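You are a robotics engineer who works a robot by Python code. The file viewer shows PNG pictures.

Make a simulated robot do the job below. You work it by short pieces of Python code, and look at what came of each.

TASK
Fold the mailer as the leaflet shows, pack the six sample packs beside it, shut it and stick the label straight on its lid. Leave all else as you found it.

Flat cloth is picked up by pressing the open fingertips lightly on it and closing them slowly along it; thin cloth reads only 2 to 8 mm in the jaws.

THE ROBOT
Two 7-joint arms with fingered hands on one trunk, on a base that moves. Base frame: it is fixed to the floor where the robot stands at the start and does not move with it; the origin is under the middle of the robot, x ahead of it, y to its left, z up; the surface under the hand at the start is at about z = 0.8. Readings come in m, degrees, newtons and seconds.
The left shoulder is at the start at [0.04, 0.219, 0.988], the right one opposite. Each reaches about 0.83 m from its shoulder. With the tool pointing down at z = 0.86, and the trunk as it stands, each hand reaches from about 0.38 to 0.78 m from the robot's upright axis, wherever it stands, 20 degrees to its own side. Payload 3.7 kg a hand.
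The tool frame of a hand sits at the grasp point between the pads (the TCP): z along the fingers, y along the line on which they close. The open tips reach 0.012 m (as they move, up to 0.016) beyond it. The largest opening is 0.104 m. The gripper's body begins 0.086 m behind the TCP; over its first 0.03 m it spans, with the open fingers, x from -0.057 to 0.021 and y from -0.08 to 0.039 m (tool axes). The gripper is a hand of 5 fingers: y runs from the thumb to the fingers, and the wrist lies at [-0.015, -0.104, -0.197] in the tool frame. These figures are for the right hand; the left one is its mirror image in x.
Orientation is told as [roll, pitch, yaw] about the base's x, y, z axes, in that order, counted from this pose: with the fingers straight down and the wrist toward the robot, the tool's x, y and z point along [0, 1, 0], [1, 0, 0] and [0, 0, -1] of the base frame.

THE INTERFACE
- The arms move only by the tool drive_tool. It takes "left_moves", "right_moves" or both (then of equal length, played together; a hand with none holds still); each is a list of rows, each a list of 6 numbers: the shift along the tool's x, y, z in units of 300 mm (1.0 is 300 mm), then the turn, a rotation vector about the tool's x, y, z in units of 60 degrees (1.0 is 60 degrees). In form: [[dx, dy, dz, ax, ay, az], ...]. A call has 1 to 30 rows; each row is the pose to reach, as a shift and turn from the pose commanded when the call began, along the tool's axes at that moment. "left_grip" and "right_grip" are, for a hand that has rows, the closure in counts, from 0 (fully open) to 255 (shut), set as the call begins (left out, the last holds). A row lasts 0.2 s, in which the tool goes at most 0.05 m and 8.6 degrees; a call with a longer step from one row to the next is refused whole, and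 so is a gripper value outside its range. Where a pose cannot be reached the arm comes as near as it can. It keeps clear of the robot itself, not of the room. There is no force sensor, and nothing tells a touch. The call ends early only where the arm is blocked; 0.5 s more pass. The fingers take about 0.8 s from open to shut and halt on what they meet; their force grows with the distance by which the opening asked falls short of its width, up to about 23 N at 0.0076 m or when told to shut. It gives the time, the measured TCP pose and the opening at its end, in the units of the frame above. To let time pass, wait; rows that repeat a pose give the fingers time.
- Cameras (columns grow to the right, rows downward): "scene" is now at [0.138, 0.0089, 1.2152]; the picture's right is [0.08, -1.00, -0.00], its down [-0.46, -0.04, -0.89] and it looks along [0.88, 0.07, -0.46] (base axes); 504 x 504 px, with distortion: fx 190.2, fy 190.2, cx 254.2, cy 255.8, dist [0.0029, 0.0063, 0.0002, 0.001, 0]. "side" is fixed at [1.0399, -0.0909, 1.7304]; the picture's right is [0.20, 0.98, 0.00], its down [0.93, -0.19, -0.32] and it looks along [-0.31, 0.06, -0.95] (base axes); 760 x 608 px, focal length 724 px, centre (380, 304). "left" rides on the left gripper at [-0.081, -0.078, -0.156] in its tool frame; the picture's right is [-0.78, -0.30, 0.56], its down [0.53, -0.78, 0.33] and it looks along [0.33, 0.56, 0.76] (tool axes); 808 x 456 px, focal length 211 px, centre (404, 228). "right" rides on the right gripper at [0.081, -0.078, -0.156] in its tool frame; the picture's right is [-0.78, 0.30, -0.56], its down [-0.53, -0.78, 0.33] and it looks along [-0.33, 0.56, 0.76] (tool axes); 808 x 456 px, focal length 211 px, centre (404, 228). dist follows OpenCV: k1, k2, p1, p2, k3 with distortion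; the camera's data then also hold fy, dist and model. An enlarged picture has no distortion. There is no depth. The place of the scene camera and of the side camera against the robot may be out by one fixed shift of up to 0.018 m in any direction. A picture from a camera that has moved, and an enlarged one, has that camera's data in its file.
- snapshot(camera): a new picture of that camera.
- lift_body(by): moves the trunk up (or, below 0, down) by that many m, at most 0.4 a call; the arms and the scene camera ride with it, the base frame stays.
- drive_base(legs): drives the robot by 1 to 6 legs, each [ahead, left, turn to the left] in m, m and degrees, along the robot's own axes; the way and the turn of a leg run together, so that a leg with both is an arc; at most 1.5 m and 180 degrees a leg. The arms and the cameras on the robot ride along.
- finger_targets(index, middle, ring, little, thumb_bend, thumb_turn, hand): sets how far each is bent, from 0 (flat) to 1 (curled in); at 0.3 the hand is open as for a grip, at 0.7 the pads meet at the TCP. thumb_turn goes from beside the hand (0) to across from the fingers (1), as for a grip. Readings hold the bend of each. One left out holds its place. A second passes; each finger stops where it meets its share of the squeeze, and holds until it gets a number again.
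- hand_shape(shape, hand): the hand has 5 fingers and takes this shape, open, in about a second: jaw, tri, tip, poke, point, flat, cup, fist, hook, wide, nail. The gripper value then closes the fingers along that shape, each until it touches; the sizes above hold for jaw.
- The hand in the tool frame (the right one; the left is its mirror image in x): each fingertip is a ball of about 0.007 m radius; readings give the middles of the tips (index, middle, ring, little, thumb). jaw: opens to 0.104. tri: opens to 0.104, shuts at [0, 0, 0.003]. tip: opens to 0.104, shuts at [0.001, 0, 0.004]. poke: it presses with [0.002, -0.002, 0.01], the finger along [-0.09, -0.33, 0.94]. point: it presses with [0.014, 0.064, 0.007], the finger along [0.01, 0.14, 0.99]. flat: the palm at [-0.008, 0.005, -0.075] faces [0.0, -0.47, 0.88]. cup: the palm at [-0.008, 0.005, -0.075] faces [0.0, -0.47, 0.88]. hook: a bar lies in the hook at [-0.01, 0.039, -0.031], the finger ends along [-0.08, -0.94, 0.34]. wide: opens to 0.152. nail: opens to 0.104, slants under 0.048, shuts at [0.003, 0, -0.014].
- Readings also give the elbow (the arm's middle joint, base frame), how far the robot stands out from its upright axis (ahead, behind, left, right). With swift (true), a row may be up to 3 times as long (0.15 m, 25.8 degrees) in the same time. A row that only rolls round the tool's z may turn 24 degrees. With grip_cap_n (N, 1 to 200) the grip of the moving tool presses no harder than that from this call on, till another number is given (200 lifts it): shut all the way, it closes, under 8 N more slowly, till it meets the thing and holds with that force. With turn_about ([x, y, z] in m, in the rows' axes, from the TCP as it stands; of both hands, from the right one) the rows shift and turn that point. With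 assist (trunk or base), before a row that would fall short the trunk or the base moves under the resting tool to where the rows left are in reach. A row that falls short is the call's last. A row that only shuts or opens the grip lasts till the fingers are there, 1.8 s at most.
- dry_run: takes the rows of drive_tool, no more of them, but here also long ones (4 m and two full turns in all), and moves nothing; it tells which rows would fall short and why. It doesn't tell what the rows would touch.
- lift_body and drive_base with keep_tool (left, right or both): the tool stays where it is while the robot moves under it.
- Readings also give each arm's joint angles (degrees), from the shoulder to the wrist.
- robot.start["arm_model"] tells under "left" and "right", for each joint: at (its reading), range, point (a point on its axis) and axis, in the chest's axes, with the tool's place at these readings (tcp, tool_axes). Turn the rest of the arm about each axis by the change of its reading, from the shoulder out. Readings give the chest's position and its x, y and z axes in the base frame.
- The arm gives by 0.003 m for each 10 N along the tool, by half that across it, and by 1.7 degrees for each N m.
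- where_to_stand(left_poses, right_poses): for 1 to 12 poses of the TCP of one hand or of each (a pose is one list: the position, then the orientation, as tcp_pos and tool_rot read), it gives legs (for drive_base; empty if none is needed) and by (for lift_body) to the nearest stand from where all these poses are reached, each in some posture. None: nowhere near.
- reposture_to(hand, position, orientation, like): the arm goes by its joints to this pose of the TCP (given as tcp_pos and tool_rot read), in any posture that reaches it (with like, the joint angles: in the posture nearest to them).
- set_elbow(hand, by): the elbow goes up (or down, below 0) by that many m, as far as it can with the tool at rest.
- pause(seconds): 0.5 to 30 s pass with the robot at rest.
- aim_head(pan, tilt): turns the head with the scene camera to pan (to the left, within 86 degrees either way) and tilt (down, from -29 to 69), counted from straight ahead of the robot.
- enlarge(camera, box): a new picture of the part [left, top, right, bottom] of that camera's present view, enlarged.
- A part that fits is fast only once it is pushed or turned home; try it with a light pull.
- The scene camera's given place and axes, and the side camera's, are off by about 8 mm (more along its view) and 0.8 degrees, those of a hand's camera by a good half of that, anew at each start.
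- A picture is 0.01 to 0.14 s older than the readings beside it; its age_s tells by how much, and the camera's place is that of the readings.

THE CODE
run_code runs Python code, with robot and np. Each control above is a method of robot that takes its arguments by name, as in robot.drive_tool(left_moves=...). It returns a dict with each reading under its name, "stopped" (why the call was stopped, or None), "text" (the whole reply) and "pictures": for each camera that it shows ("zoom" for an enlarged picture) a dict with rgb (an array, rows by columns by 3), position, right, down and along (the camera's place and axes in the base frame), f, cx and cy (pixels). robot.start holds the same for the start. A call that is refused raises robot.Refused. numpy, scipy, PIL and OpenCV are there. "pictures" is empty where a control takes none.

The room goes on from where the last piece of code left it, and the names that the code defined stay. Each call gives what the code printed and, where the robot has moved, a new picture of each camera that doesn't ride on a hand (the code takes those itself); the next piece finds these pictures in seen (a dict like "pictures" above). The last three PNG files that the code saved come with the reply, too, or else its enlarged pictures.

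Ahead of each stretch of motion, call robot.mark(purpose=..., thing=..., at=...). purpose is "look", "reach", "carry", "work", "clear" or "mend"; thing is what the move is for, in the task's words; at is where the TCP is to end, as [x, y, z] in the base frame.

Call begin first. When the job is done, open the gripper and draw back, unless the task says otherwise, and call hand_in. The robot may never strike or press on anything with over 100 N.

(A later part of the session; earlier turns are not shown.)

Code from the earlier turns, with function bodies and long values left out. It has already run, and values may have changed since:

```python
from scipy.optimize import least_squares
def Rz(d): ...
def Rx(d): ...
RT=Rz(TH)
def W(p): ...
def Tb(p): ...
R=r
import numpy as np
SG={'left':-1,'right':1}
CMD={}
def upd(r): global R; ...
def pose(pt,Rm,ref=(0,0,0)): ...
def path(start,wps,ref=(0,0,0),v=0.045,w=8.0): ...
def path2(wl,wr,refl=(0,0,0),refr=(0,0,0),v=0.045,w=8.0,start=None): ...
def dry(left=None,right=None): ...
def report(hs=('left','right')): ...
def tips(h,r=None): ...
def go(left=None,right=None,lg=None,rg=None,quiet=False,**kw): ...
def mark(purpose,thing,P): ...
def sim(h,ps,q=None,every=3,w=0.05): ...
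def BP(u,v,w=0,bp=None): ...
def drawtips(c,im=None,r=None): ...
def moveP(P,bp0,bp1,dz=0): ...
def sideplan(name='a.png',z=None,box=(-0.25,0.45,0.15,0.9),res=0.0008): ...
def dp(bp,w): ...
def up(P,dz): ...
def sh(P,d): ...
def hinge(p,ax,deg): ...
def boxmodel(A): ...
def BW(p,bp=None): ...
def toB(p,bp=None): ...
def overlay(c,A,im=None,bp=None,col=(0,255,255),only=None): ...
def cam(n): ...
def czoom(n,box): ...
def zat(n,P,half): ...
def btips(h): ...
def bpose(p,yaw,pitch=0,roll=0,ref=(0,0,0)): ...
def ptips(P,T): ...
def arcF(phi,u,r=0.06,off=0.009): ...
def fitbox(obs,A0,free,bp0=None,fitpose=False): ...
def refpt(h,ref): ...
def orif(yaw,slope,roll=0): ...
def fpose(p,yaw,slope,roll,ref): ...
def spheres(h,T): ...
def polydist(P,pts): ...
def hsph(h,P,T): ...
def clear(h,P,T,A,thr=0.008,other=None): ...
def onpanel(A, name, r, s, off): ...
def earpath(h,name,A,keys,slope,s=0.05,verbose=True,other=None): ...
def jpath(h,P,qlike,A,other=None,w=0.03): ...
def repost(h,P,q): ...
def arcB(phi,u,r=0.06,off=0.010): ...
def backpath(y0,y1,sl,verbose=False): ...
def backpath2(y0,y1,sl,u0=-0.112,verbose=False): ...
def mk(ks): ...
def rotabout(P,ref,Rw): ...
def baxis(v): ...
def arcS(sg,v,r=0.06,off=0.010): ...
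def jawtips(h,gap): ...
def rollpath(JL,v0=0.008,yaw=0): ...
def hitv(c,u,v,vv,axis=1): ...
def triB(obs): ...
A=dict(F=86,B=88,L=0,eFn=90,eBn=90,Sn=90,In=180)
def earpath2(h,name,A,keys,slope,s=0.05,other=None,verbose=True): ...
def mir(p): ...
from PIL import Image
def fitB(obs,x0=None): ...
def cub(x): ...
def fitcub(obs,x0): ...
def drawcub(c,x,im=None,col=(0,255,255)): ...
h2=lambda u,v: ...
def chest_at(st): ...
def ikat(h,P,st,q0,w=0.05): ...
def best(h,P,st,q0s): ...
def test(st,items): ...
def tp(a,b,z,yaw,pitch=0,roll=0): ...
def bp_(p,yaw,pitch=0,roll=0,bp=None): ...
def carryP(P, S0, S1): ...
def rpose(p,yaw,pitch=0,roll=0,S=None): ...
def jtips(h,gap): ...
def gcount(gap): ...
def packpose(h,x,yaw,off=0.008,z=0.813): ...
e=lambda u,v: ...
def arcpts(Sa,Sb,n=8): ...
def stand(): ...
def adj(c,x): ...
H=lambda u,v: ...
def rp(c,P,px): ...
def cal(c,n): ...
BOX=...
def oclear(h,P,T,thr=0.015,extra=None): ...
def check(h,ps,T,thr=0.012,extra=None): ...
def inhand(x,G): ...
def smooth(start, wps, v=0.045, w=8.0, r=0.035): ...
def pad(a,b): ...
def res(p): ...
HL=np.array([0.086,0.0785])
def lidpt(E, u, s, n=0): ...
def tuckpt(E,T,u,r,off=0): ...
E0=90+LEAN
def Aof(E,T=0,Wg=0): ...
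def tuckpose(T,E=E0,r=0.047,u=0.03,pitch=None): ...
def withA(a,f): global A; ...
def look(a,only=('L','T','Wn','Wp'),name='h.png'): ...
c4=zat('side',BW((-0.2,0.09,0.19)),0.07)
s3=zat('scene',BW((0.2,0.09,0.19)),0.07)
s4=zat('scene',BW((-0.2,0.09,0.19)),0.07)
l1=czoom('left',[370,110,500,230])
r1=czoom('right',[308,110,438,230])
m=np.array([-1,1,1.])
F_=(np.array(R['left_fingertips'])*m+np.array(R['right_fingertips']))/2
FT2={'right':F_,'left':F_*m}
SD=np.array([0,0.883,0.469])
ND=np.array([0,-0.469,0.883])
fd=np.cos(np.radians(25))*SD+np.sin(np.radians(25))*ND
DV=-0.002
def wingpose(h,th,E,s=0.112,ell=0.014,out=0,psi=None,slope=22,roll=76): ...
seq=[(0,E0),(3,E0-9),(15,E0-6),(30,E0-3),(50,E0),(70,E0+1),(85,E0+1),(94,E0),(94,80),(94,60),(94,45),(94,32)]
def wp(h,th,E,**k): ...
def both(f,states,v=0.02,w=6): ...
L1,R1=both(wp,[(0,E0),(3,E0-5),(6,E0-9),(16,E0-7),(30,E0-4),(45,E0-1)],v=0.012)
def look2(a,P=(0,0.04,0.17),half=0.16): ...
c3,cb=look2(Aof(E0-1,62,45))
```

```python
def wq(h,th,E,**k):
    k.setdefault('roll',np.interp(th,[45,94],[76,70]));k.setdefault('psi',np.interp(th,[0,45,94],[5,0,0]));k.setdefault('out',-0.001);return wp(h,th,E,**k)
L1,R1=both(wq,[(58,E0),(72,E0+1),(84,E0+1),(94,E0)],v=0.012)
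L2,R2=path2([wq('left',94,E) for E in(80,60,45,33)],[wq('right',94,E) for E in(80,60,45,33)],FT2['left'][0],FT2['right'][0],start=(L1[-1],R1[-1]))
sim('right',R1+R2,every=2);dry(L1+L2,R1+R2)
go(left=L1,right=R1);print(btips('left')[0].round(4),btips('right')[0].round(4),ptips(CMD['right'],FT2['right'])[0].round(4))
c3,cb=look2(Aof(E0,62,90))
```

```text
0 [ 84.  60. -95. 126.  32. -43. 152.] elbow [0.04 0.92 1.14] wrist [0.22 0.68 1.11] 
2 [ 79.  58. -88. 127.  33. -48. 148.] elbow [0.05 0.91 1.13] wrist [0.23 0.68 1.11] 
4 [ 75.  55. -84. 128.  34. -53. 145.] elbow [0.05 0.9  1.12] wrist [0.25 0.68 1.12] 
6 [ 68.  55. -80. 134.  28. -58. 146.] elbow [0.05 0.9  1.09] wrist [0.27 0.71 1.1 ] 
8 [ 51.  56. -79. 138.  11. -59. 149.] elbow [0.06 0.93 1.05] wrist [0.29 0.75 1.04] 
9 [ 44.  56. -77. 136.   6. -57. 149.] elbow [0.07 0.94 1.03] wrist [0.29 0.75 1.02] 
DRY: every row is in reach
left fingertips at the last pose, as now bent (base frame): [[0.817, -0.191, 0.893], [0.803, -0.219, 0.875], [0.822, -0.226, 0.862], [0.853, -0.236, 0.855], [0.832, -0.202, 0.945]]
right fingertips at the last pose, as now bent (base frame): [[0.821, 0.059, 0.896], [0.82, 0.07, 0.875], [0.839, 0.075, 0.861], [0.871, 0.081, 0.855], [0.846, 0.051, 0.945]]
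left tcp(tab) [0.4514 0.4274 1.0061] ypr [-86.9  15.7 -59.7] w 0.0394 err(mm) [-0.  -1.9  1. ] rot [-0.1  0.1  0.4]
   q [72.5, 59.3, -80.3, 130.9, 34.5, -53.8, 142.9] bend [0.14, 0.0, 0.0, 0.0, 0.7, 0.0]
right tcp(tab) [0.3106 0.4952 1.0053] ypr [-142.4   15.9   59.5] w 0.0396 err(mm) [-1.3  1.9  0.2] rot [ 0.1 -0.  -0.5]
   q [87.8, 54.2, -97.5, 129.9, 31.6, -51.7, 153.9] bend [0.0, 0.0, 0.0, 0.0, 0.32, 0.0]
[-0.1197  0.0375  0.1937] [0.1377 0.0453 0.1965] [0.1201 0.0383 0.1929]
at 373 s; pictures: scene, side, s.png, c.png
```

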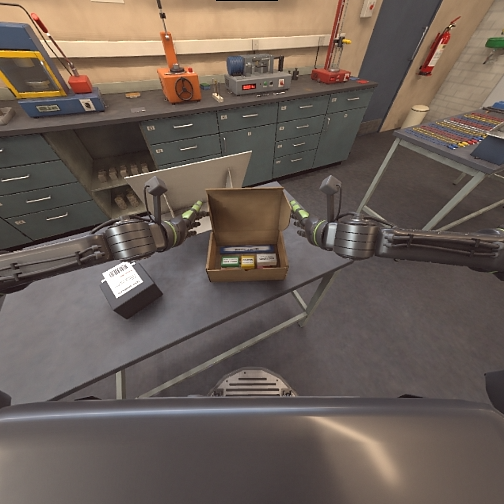

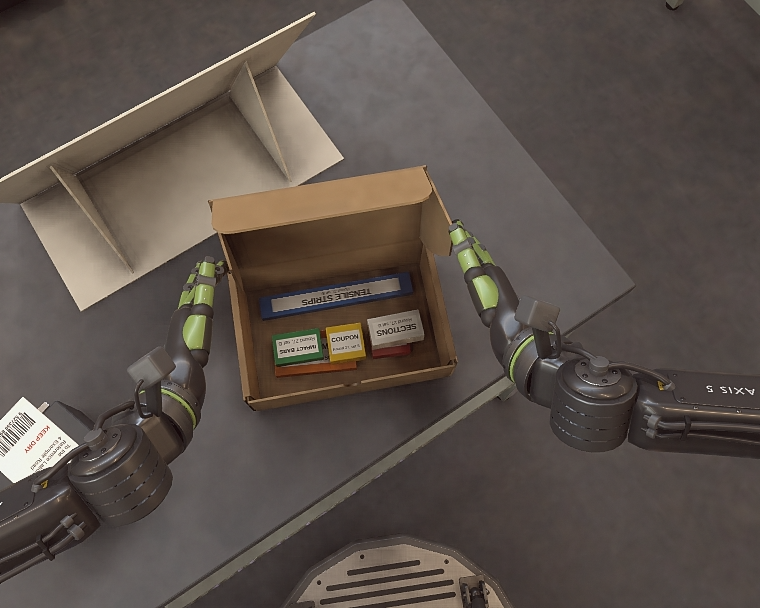

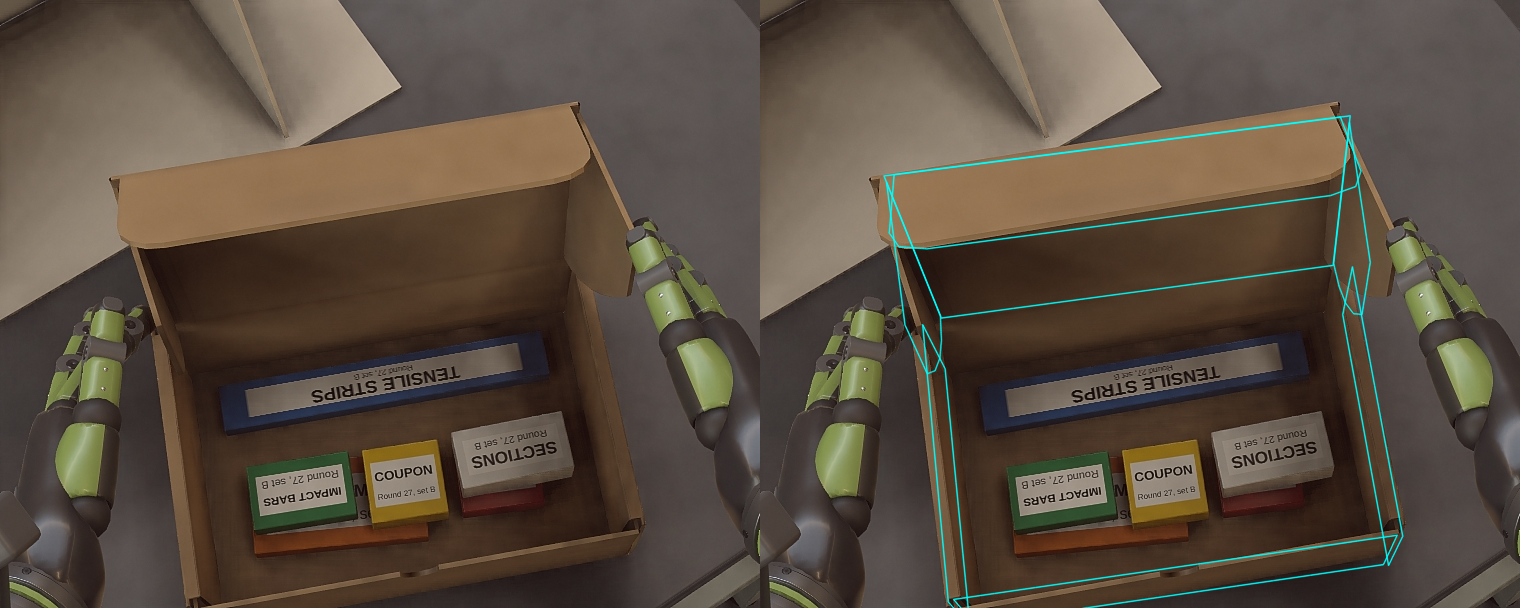

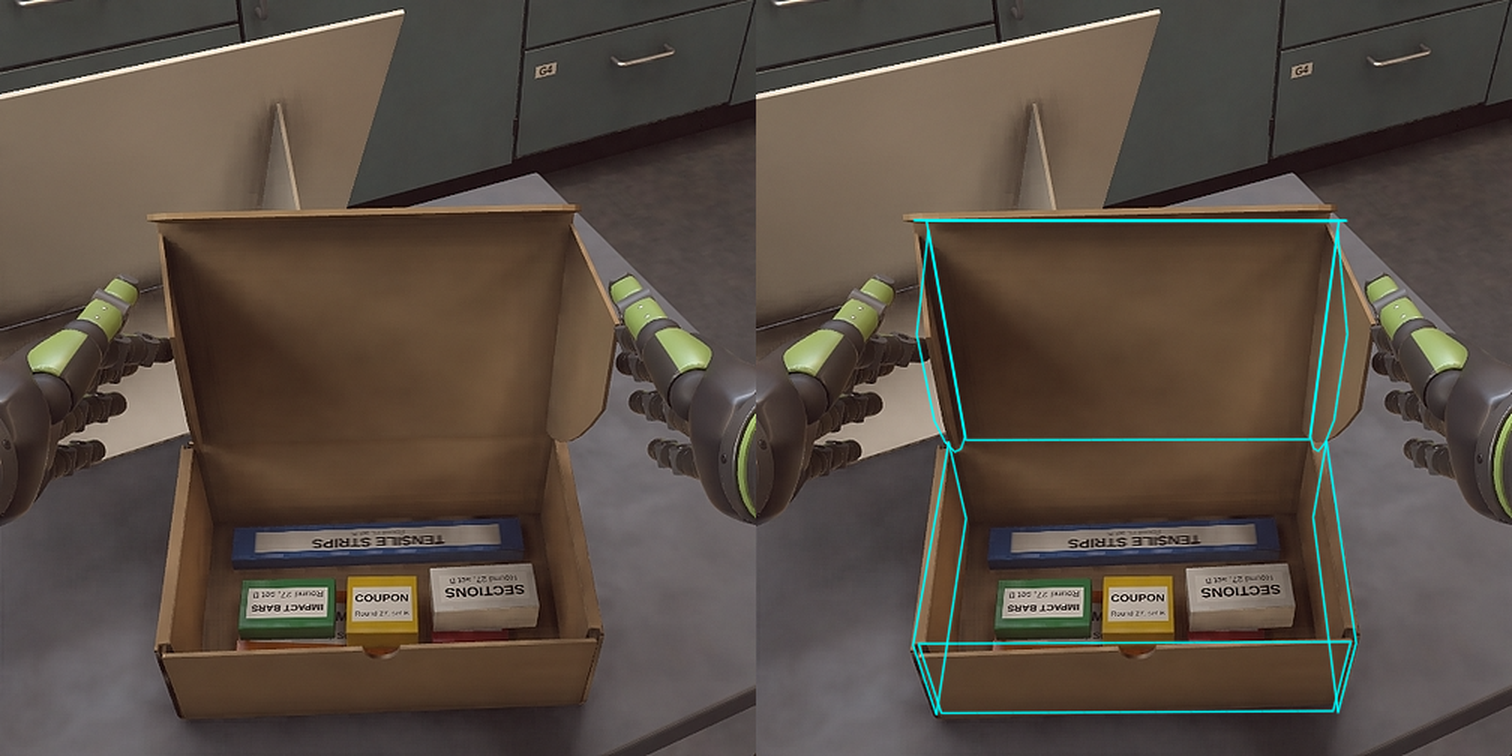

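```python
cz=zat('side',BW((0.115,0.07,0.085)),0.03);cz2=zat('scene',BW((0.115,0.07,0.085)),0.03)
im=np.zeros((756,760+756,3),np.uint8);im[:608,:760]=cz['rgb'];im[:,760:]=np.array(Image.fromarray(cz2['rgb']).resize((756,756),Image.LANCZOS));Image.fromarray(im).save('s.png')
r1=zat('right',BW((0.115,0.07,0.085)),0.04);l1=zat('left',BW((0.115,0.07,0.085)),0.04)
Image.fromarray(np.vstack([r1['rgb'],l1['rgb']])).save('h.png')
Image.fromarray(np.vstack([cam('right')['rgb'],cam('left')['rgb']])).save('c.png')
```

```text
at 373 s; pictures: s.png, h.png, c.png
```

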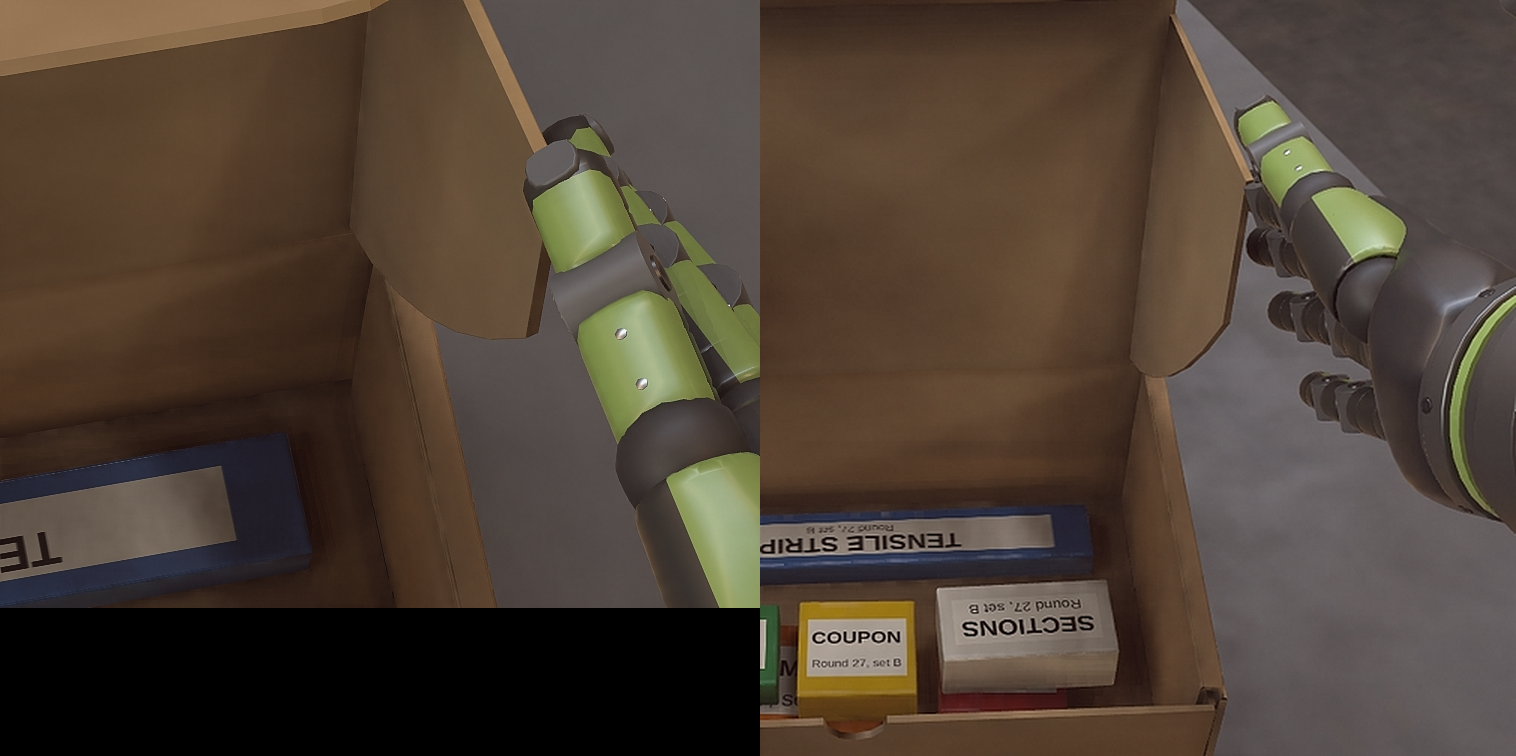

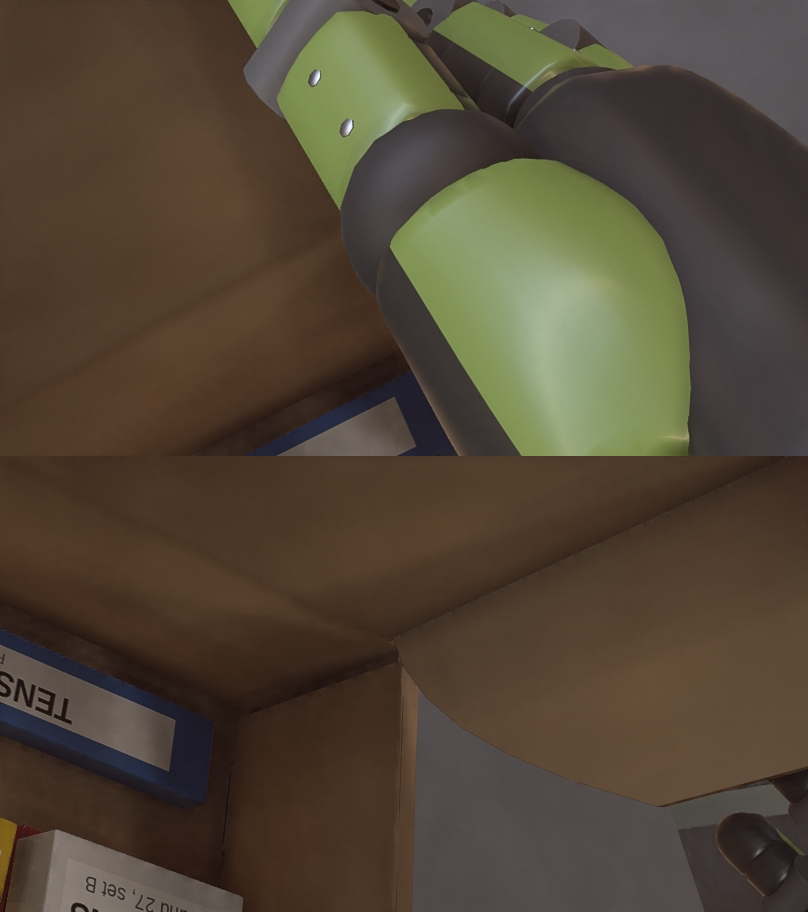

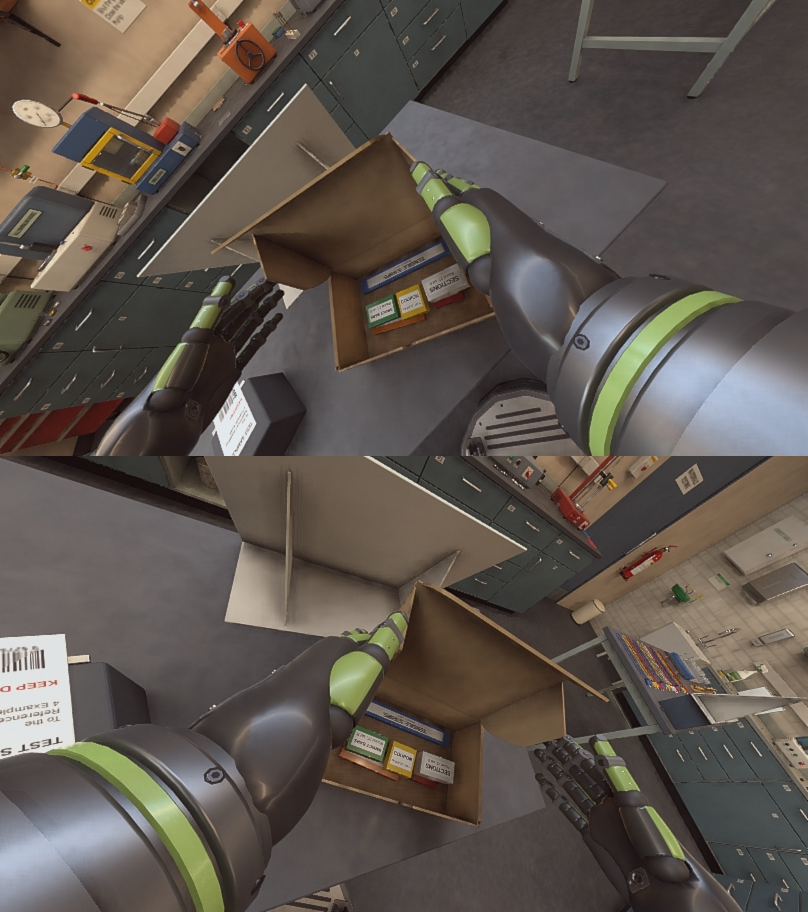

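```python
mark('mend','mailer lid wings',wq('right',94,E0+4))
L1,R1=both(wq,[(94,E0+4)],v=0.006)
go(left=L1,right=R1,quiet=True)
upd(robot.finger_targets(index=0.11,hand='right'));report()
print(btips('left')[0].round(4),btips('right')[0].round(4),ptips(CMD['right'],FT2['right'])[0].round(4))
c3,cb=look2(Aof(E0+4,62,90))
```

```text
left tcp(tab) [0.4483 0.4207 1.0082] ypr [-86.9  15.8 -59.6] w 0.0403 err(mm) [ 0.2 -1.3  0.2] rot [-0.   0.   0.4]
   q [74.4, 58.8, -81.7, 129.1, 35.7, -52.7, 142.5] bend [0.16, 0.0, 0.0, 0.0, 0.7, 0.0]
right tcp(tab) [0.3055 0.4886 1.007 ] ypr [-142.1   15.8   59.5] w 0.0395 err(mm) [-3.1  2.7 -1. ] rot [ 0.   0.1 -0.2]
   q [88.1, 53.6, -97.4, 128.2, 32.4, -50.5, 152.7] bend [0.05, 0.0, 0.0, 0.0, 0.32, 0.0]
[-0.1167  0.0433  0.1935] [0.1304 0.0487 0.1951] [0.1201 0.0464 0.1958]
at 375 s; pictures: scene, side, s.png, c.png
```

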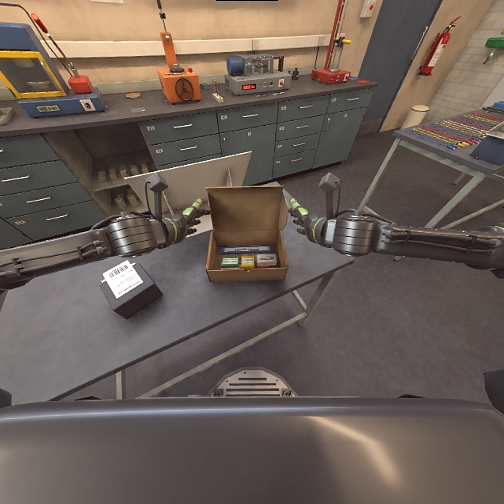

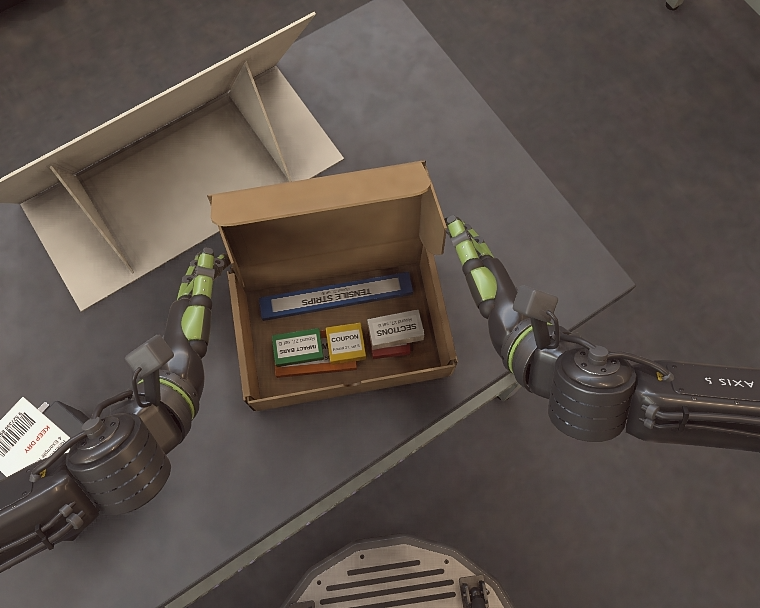

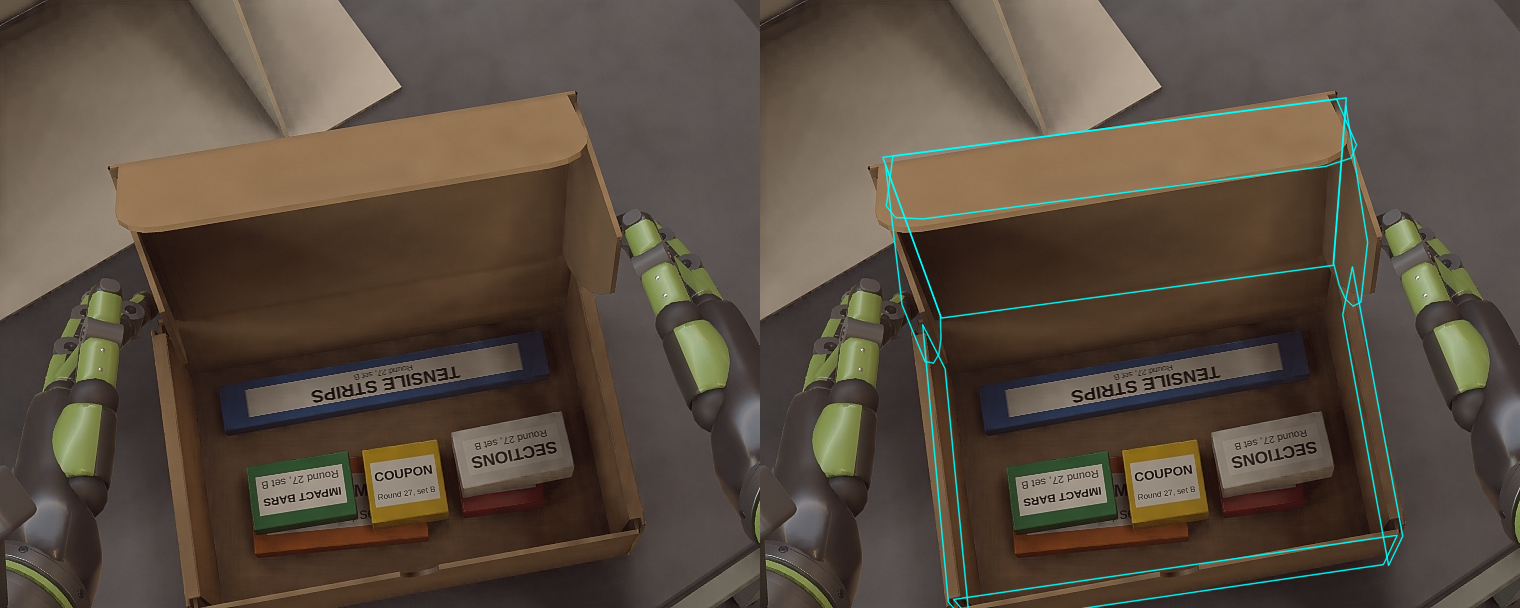

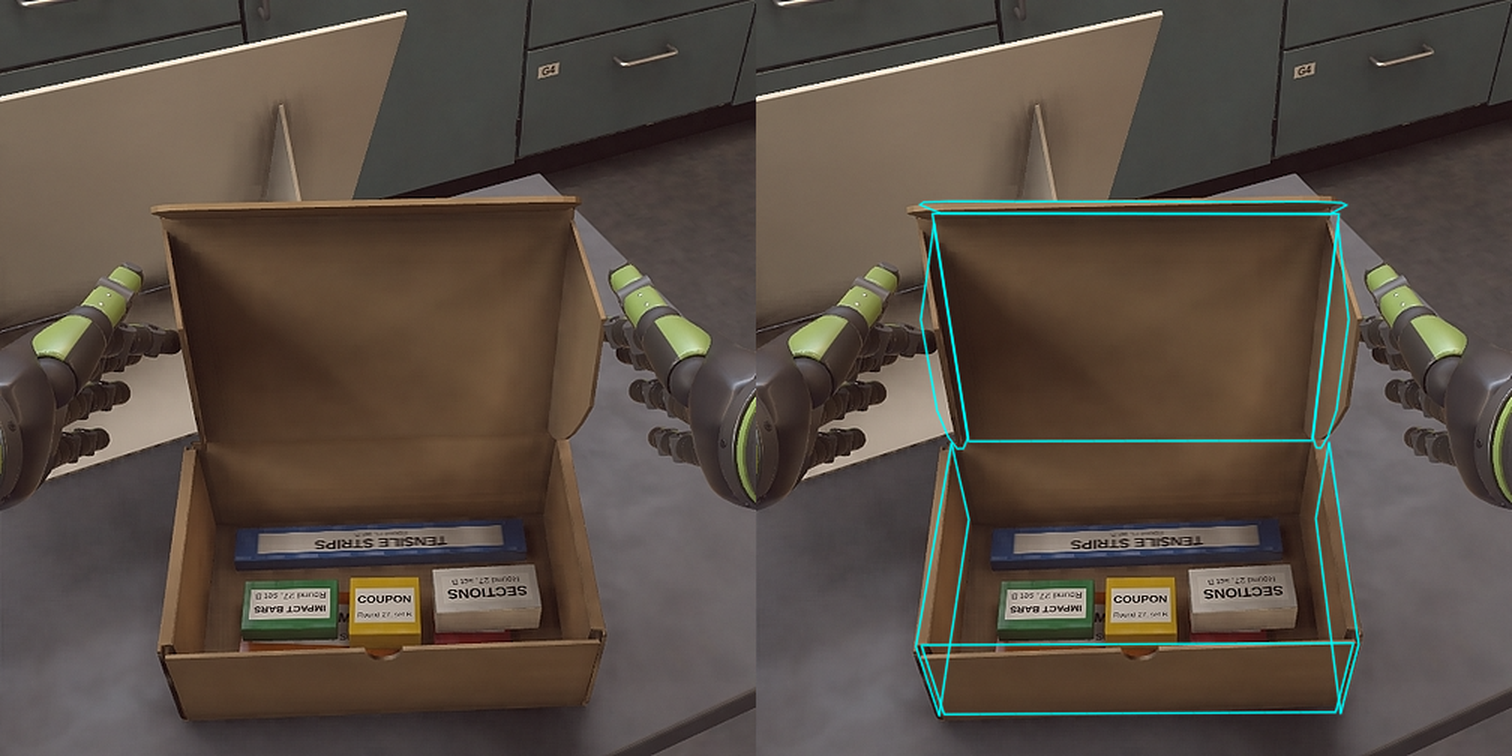

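```python
def mp(name,x):
    E,T,Wn,Wp=x[3:7]
    if name[0]=='K': return lidpt(E,0.1175*(1 if name[1]=='p' else -1),0.161)
    if name[0] in'WV':
        sg=1 if name[1]=='p' else -1;t=np.radians(Wp if sg>0 else Wn);return lidpt(E,sg*(0.1175+0.069*np.cos(t)),0.129 if name[0]=='W' else 0.07,0.069*np.sin(t))
    if name[0]=='T': return tuckpt(E,T,0.094*(1 if name[1]=='p' else -1),0.072)
    return dict(Fn=(-.1295,-.083,.077),Fp=(.1295,-.083,.079),Bn=(-.1295,.083,.077),Bp=(.1295,.083,.079),fn=(-.127,-.083,-.002),fp=(.127,-.083,-.002))[name]
def fitall(obs,x0,free=range(7)):
    x0=np.array(x0,float);free=list(free)
    def res(y):
        x=x0.copy();x[free]=y
        return np.concatenate([rp(c,BW(mp(n,x),x[:3]),px) for c,px,n in obs]+[(x[3:]-x0[3:])*0.01])
    s=least_squares(res,x0[free],x_scale=np.array([.01,.01,3,5,5,5,5])[free]);x=x0.copy();x[free]=s.x;print('res',s.fun[:-4].round(1));print(x.round(4));return x
k=1/1.5
obs=[(c3,(108,168),'Kn'),(c3,(577,93),'Kp'),(c3,(621,238),'Wp'),(c3,(612,293),'Vp'),(c3,(183,363),'Vn'),(c3,(642,520),'Fp'),(c3,(153,333),'Bn'),
(cb,(181*k,320*k),'Wn'),(cb,(197*k,408*k),'Vn'),(cb,(603*k,318*k),'Wp'),(cb,(592*k,405*k),'Vp'),(cb,(159*k,647*k),'Fn'),(cb,(605*k,632*k),'Fp')]
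X=fitall(obs,[*BOX,99,62,100,80])
cS=cam('side');print(toB(tips('left')[0],X[:3]),toB(tips('right')[0],X[:3]))
c5=zat('side',BW((-0.12,0.04,0.19)),0.04);c6=zat('side',BW((0.12,0.04,0.19)),0.04);Image.fromarray(np.hstack([c5['rgb'],c6['rgb']])).save('s.png')
```

```text
res [ 0.6 -1.8 -0.7 -1.  -0.7 -1.1 -0.   0.   0.4  0.1  0.8  1.5 -0.6 -2.9
  0.1  2.4  0.3  3.4  0.7 -1.  -0.4  0.  -0.6  1.  -0.5  0.6]
[   0.3672    0.4262 -202.7689   97.1753   62.      101.2761   81.8951]
[-0.1129  0.0436  0.1935] [0.1343 0.0411 0.1951]
at 375 s; pictures: s.png
```

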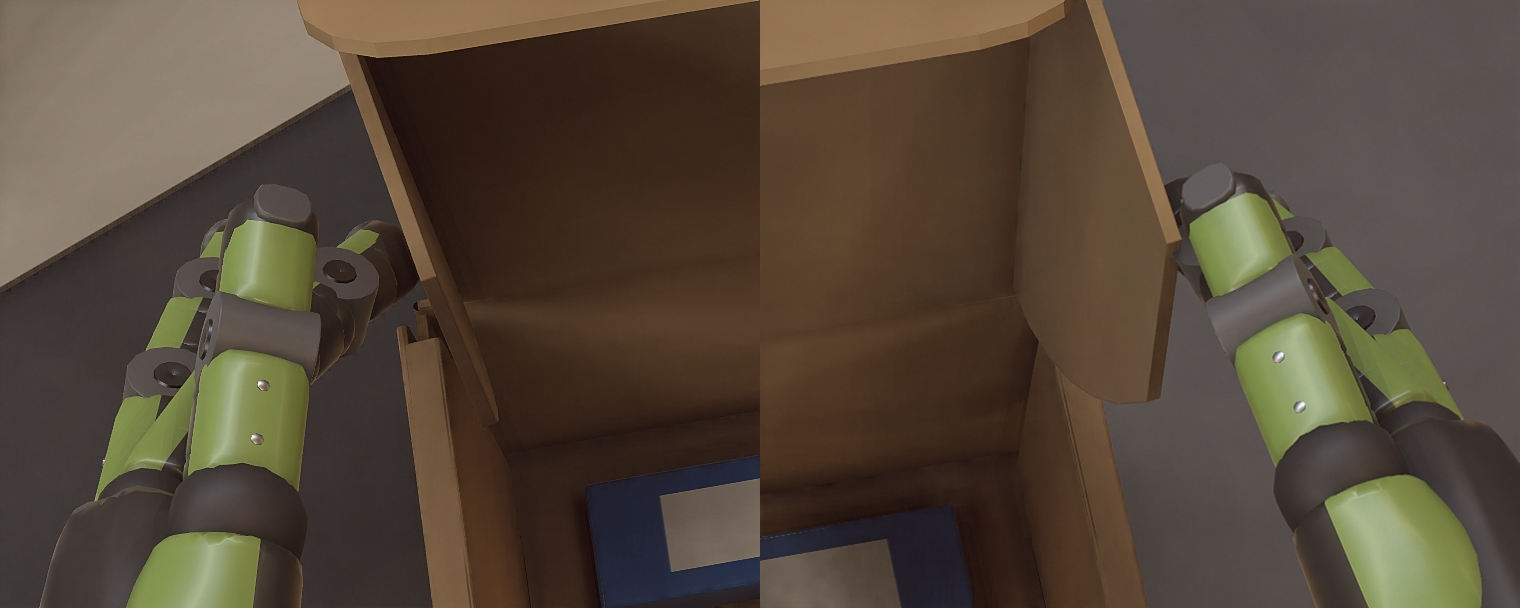

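```python
BOX=[float(v) for v in X[:3]]
def bsh(P,d): return (P[0]+BW(d)-BW((0,0,0)),P[1])
L1,R1=path2([bsh(CMD['left'],(-0.003,0,0))],[bsh(CMD['right'],(-0.011,-0.001,0))],v=0.004)
mark('work','mailer lid wings',R1[-1])
go(left=L1,right=R1);print(btips('left')[:2].round(4),btips('right')[:2].round(4))
c3,cb=look2(Aof(97,62,93))
c5=zat('side',BW((-0.12,0.04,0.19)),0.04);c6=zat('side',BW((0.12,0.04,0.19)),0.04);Image.fromarray(np.hstack([c5['rgb'],c6['rgb']])).save('h.png')
```

```text
left tcp(tab) [0.4506 0.4191 1.0073] ypr [-86.9  15.7 -59.6] w 0.0403 err(mm) [-0.2 -1.7 -0.7] rot [-0.1  0.   0.4]
   q [74.3, 59.3, -81.6, 129.2, 36.0, -52.2, 142.1] bend [0.16, 0.0, 0.0, 0.0, 0.7, 0.0]
right tcp(tab) [0.318  0.483  1.0071] ypr [-142.1   15.8   59.5] w 0.0400 err(mm) [-1.1  0.5 -0.9] rot [ 0.   0.1 -0.2]
   q [87.6, 51.5, -96.8, 128.1, 32.0, -52.4, 153.9] bend [0.05, 0.0, 0.0, 0.0, 0.32, 0.0]
[[-0.1164  0.0424  0.1929]
 [-0.1445  0.0572  0.176 ]] [[0.121  0.0405 0.195 ]
 [0.1372 0.0451 0.1765]]
at 376 s; pictures: scene, side, s.png, c.png, h.png
```

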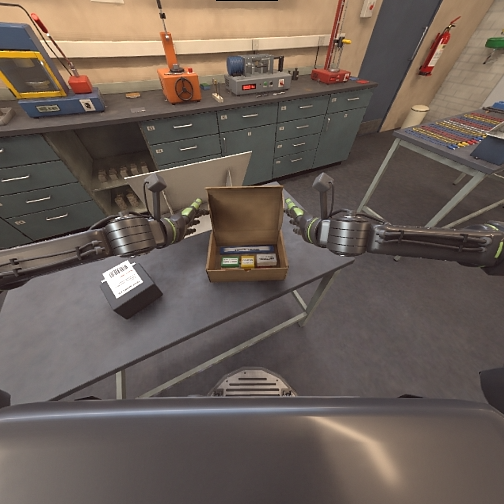

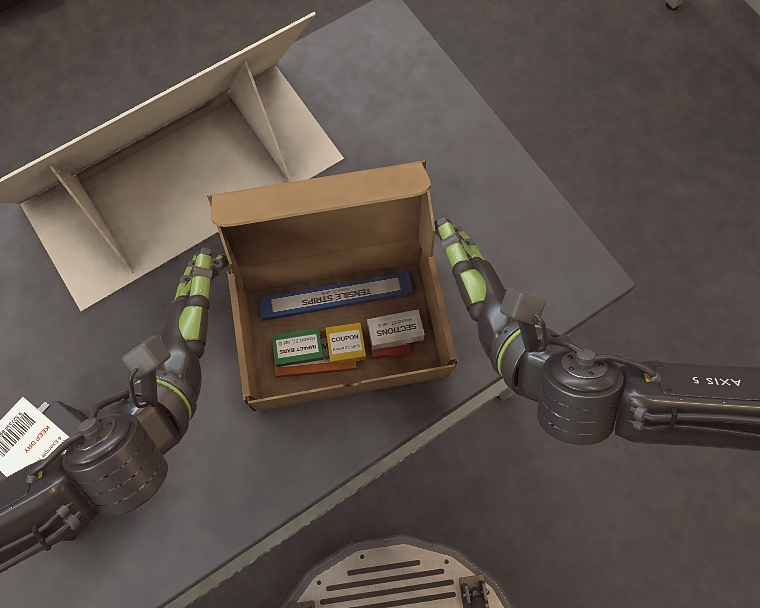

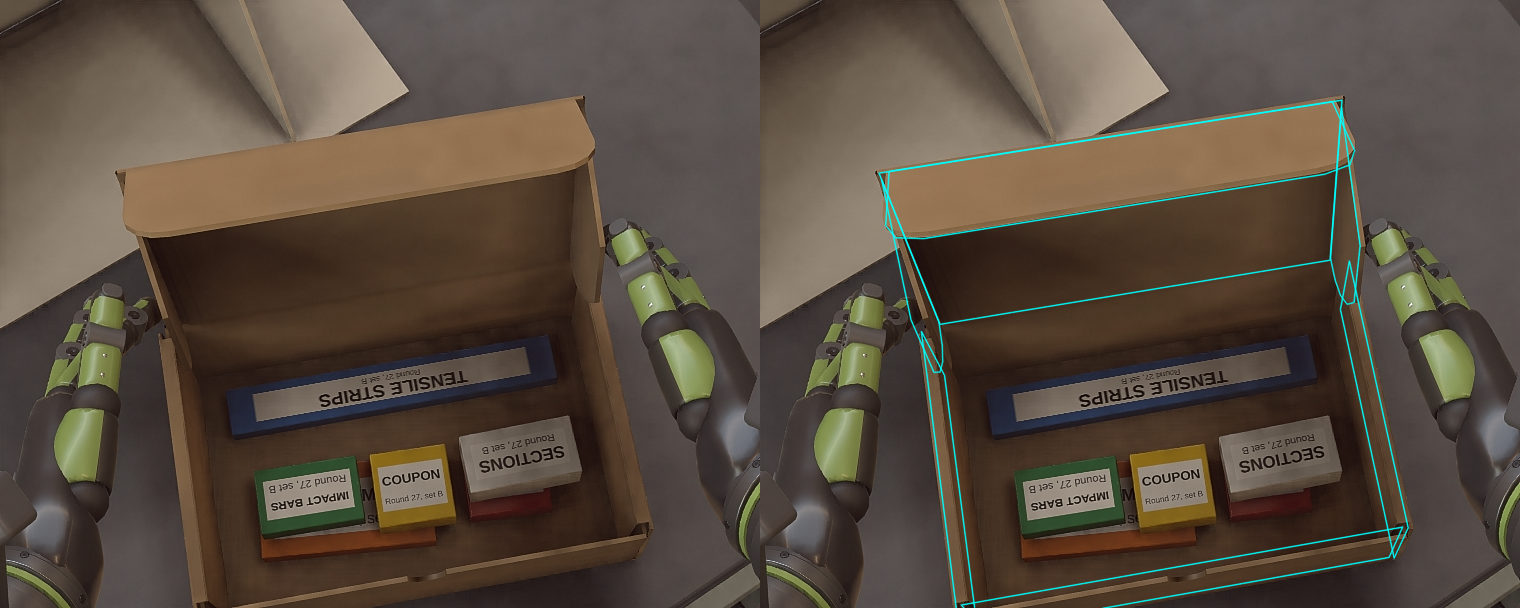

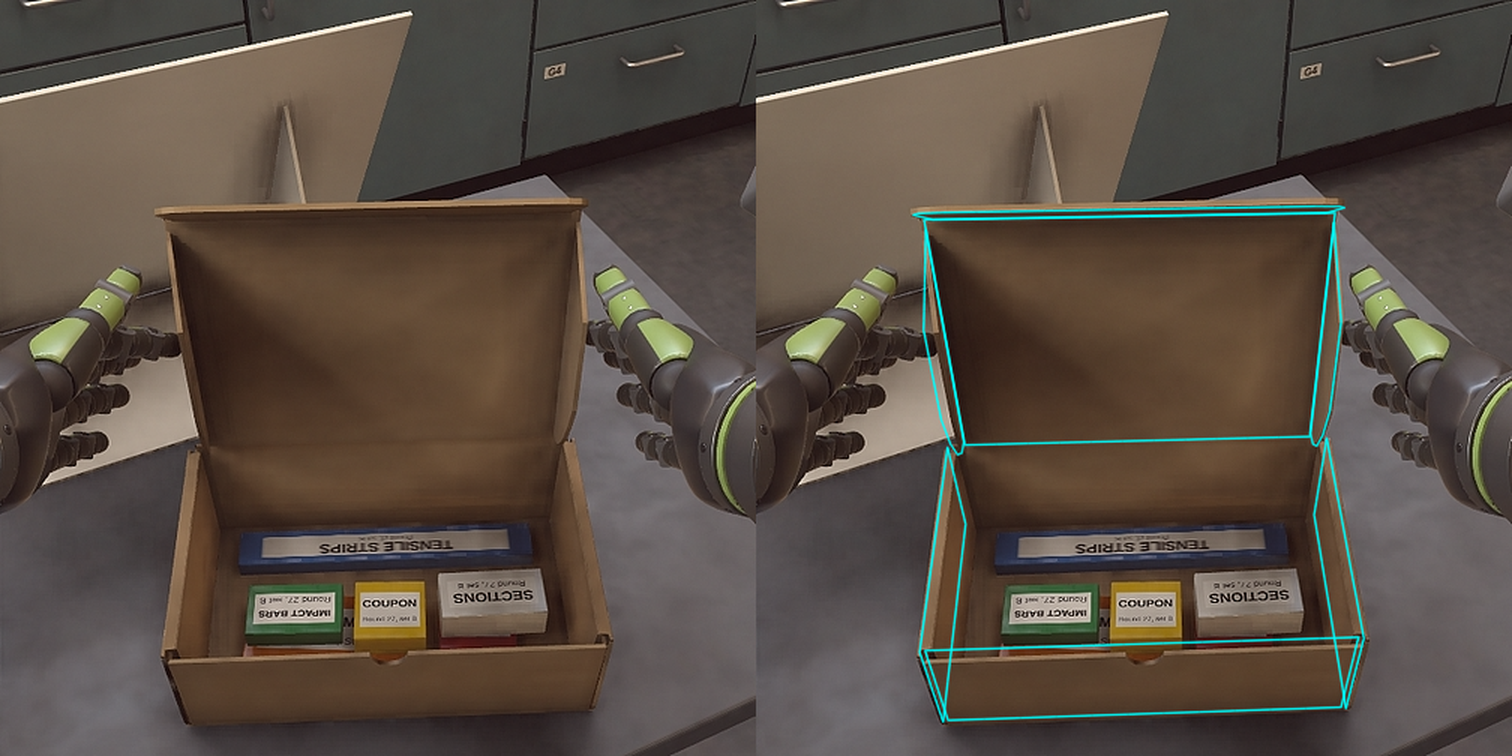

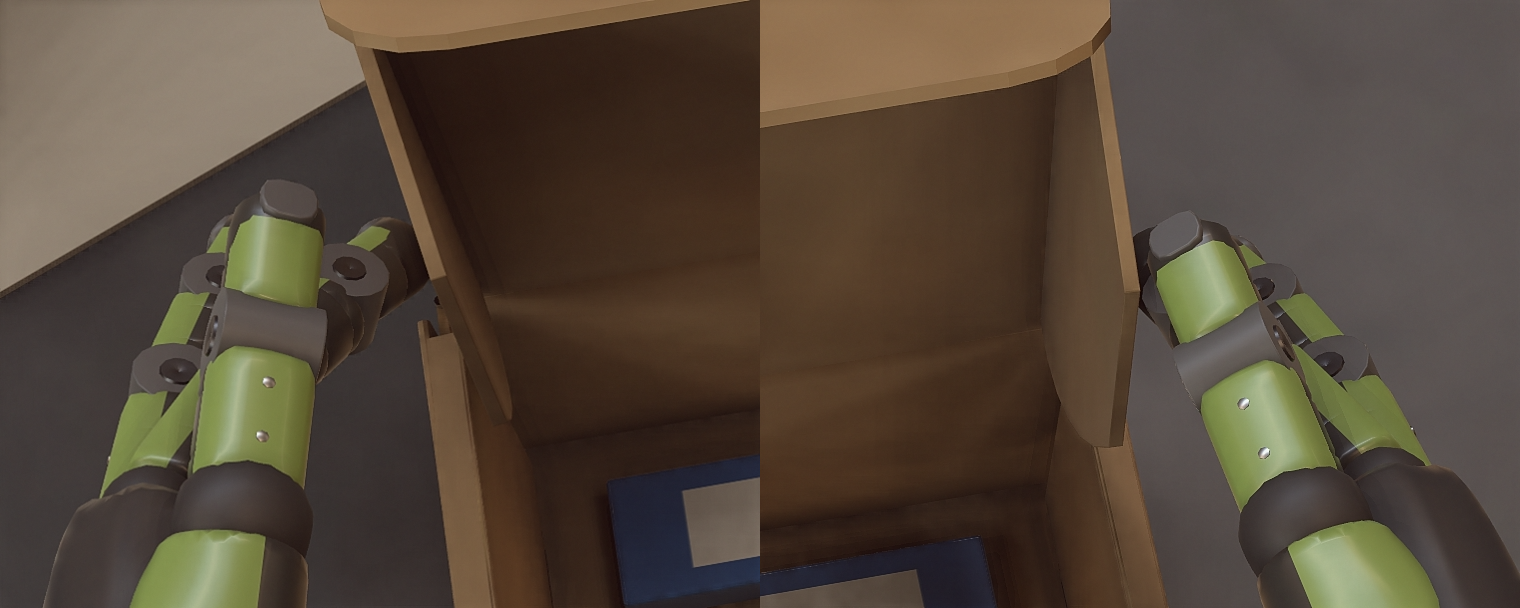

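```python
HH=np.array([0.0,HL[0]-0.003,HL[1]])
TIP0={h:np.array(R[h+'_fingertips'][0]) for h in('left','right')};P0={h:CMD[h] for h in('left','right')}
def drawn(h,dE,du=0):
    t=toB(Tb(P0[h][0]+P0[h][1]@TIP0[h]));d=t-HH;d2=Rx(dE)@d
    return bsh(P0[h],d2-d+[-SG[h]*du,0,0])
for dE in(0,15,30,45,55,62): print(dE,ptips(drawn('right',dE),R['right_fingertips'])[[0,1,4]].round(3).tolist(),withA(Aof(97-dE,62,93),lambda:oclear('right',drawn('right',dE),R['right_fingertips'],0.006)))
es=[3,8,14,20,26,32]
mark('work','mailer lid',drawn('right',55))
go(left=[drawn('left',e) for e in es],right=[drawn('right',e,0.0015) for e in es]);print(btips('left')[:2].round(4),btips('right')[:2].round(4))
c3,cb=look2(Aof(65,62,93),P=(0,0.0,0.12))
```

```text
0 [[0.12, 0.041, 0.196], [0.136, 0.045, 0.177], [0.117, 0.017, 0.246]] Wp:idxT -3
15 [[0.12, 0.012, 0.181], [0.136, 0.016, 0.162], [0.117, -0.012, 0.231]] Wp:idxT -3
30 [[0.12, -0.012, 0.159], [0.136, -0.008, 0.141], [0.117, -0.036, 0.209]] Wp:idxT -3
45 [[0.12, -0.03, 0.132], [0.136, -0.025, 0.113], [0.117, -0.053, 0.182]] T:th -1 | Wp:idxT -3
55 [[0.12, -0.037, 0.111], [0.136, -0.033, 0.093], [0.117, -0.061, 0.162]] T:th -3 | Wp:idxT -3
62 [[0.12, -0.04, 0.096], [0.136, -0.036, 0.078], [0.117, -0.064, 0.147]] T:th -4 | Wp:idxT -3
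left tcp(tab) [0.4708 0.472  0.9667] ypr [-87.1  15.8 -59.6] w 0.0399 err(mm) [-1.2  0.9 -1.6] rot [-0.   0.   0.2]
   q [64.0, 62.3, -83.0, 138.2, 20.8, -54.7, 150.0] bend [0.17, 0.0, 0.0, 0.0, 0.7, 0.0]
right tcp(tab) [0.3422 0.5357 0.9683] ypr [-141.8   16.    59.6] w 0.0410 err(mm) [0.2 2.3 0.5] rot [ 0.1 -0.1  0.1]
   q [72.3, 54.2, -92.0, 137.4, 18.6, -59.1, 156.5] bend [0.12, 0.0, 0.0, 0.0, 0.32, 0.0]
[[-0.1132 -0.013   0.1536]
 [-0.1424  0.0008  0.1352]] [[ 0.1096 -0.0222  0.1534]
 [ 0.1348 -0.0126  0.1373]]
at 377 s; pictures: scene, side, s.png, c.png
```

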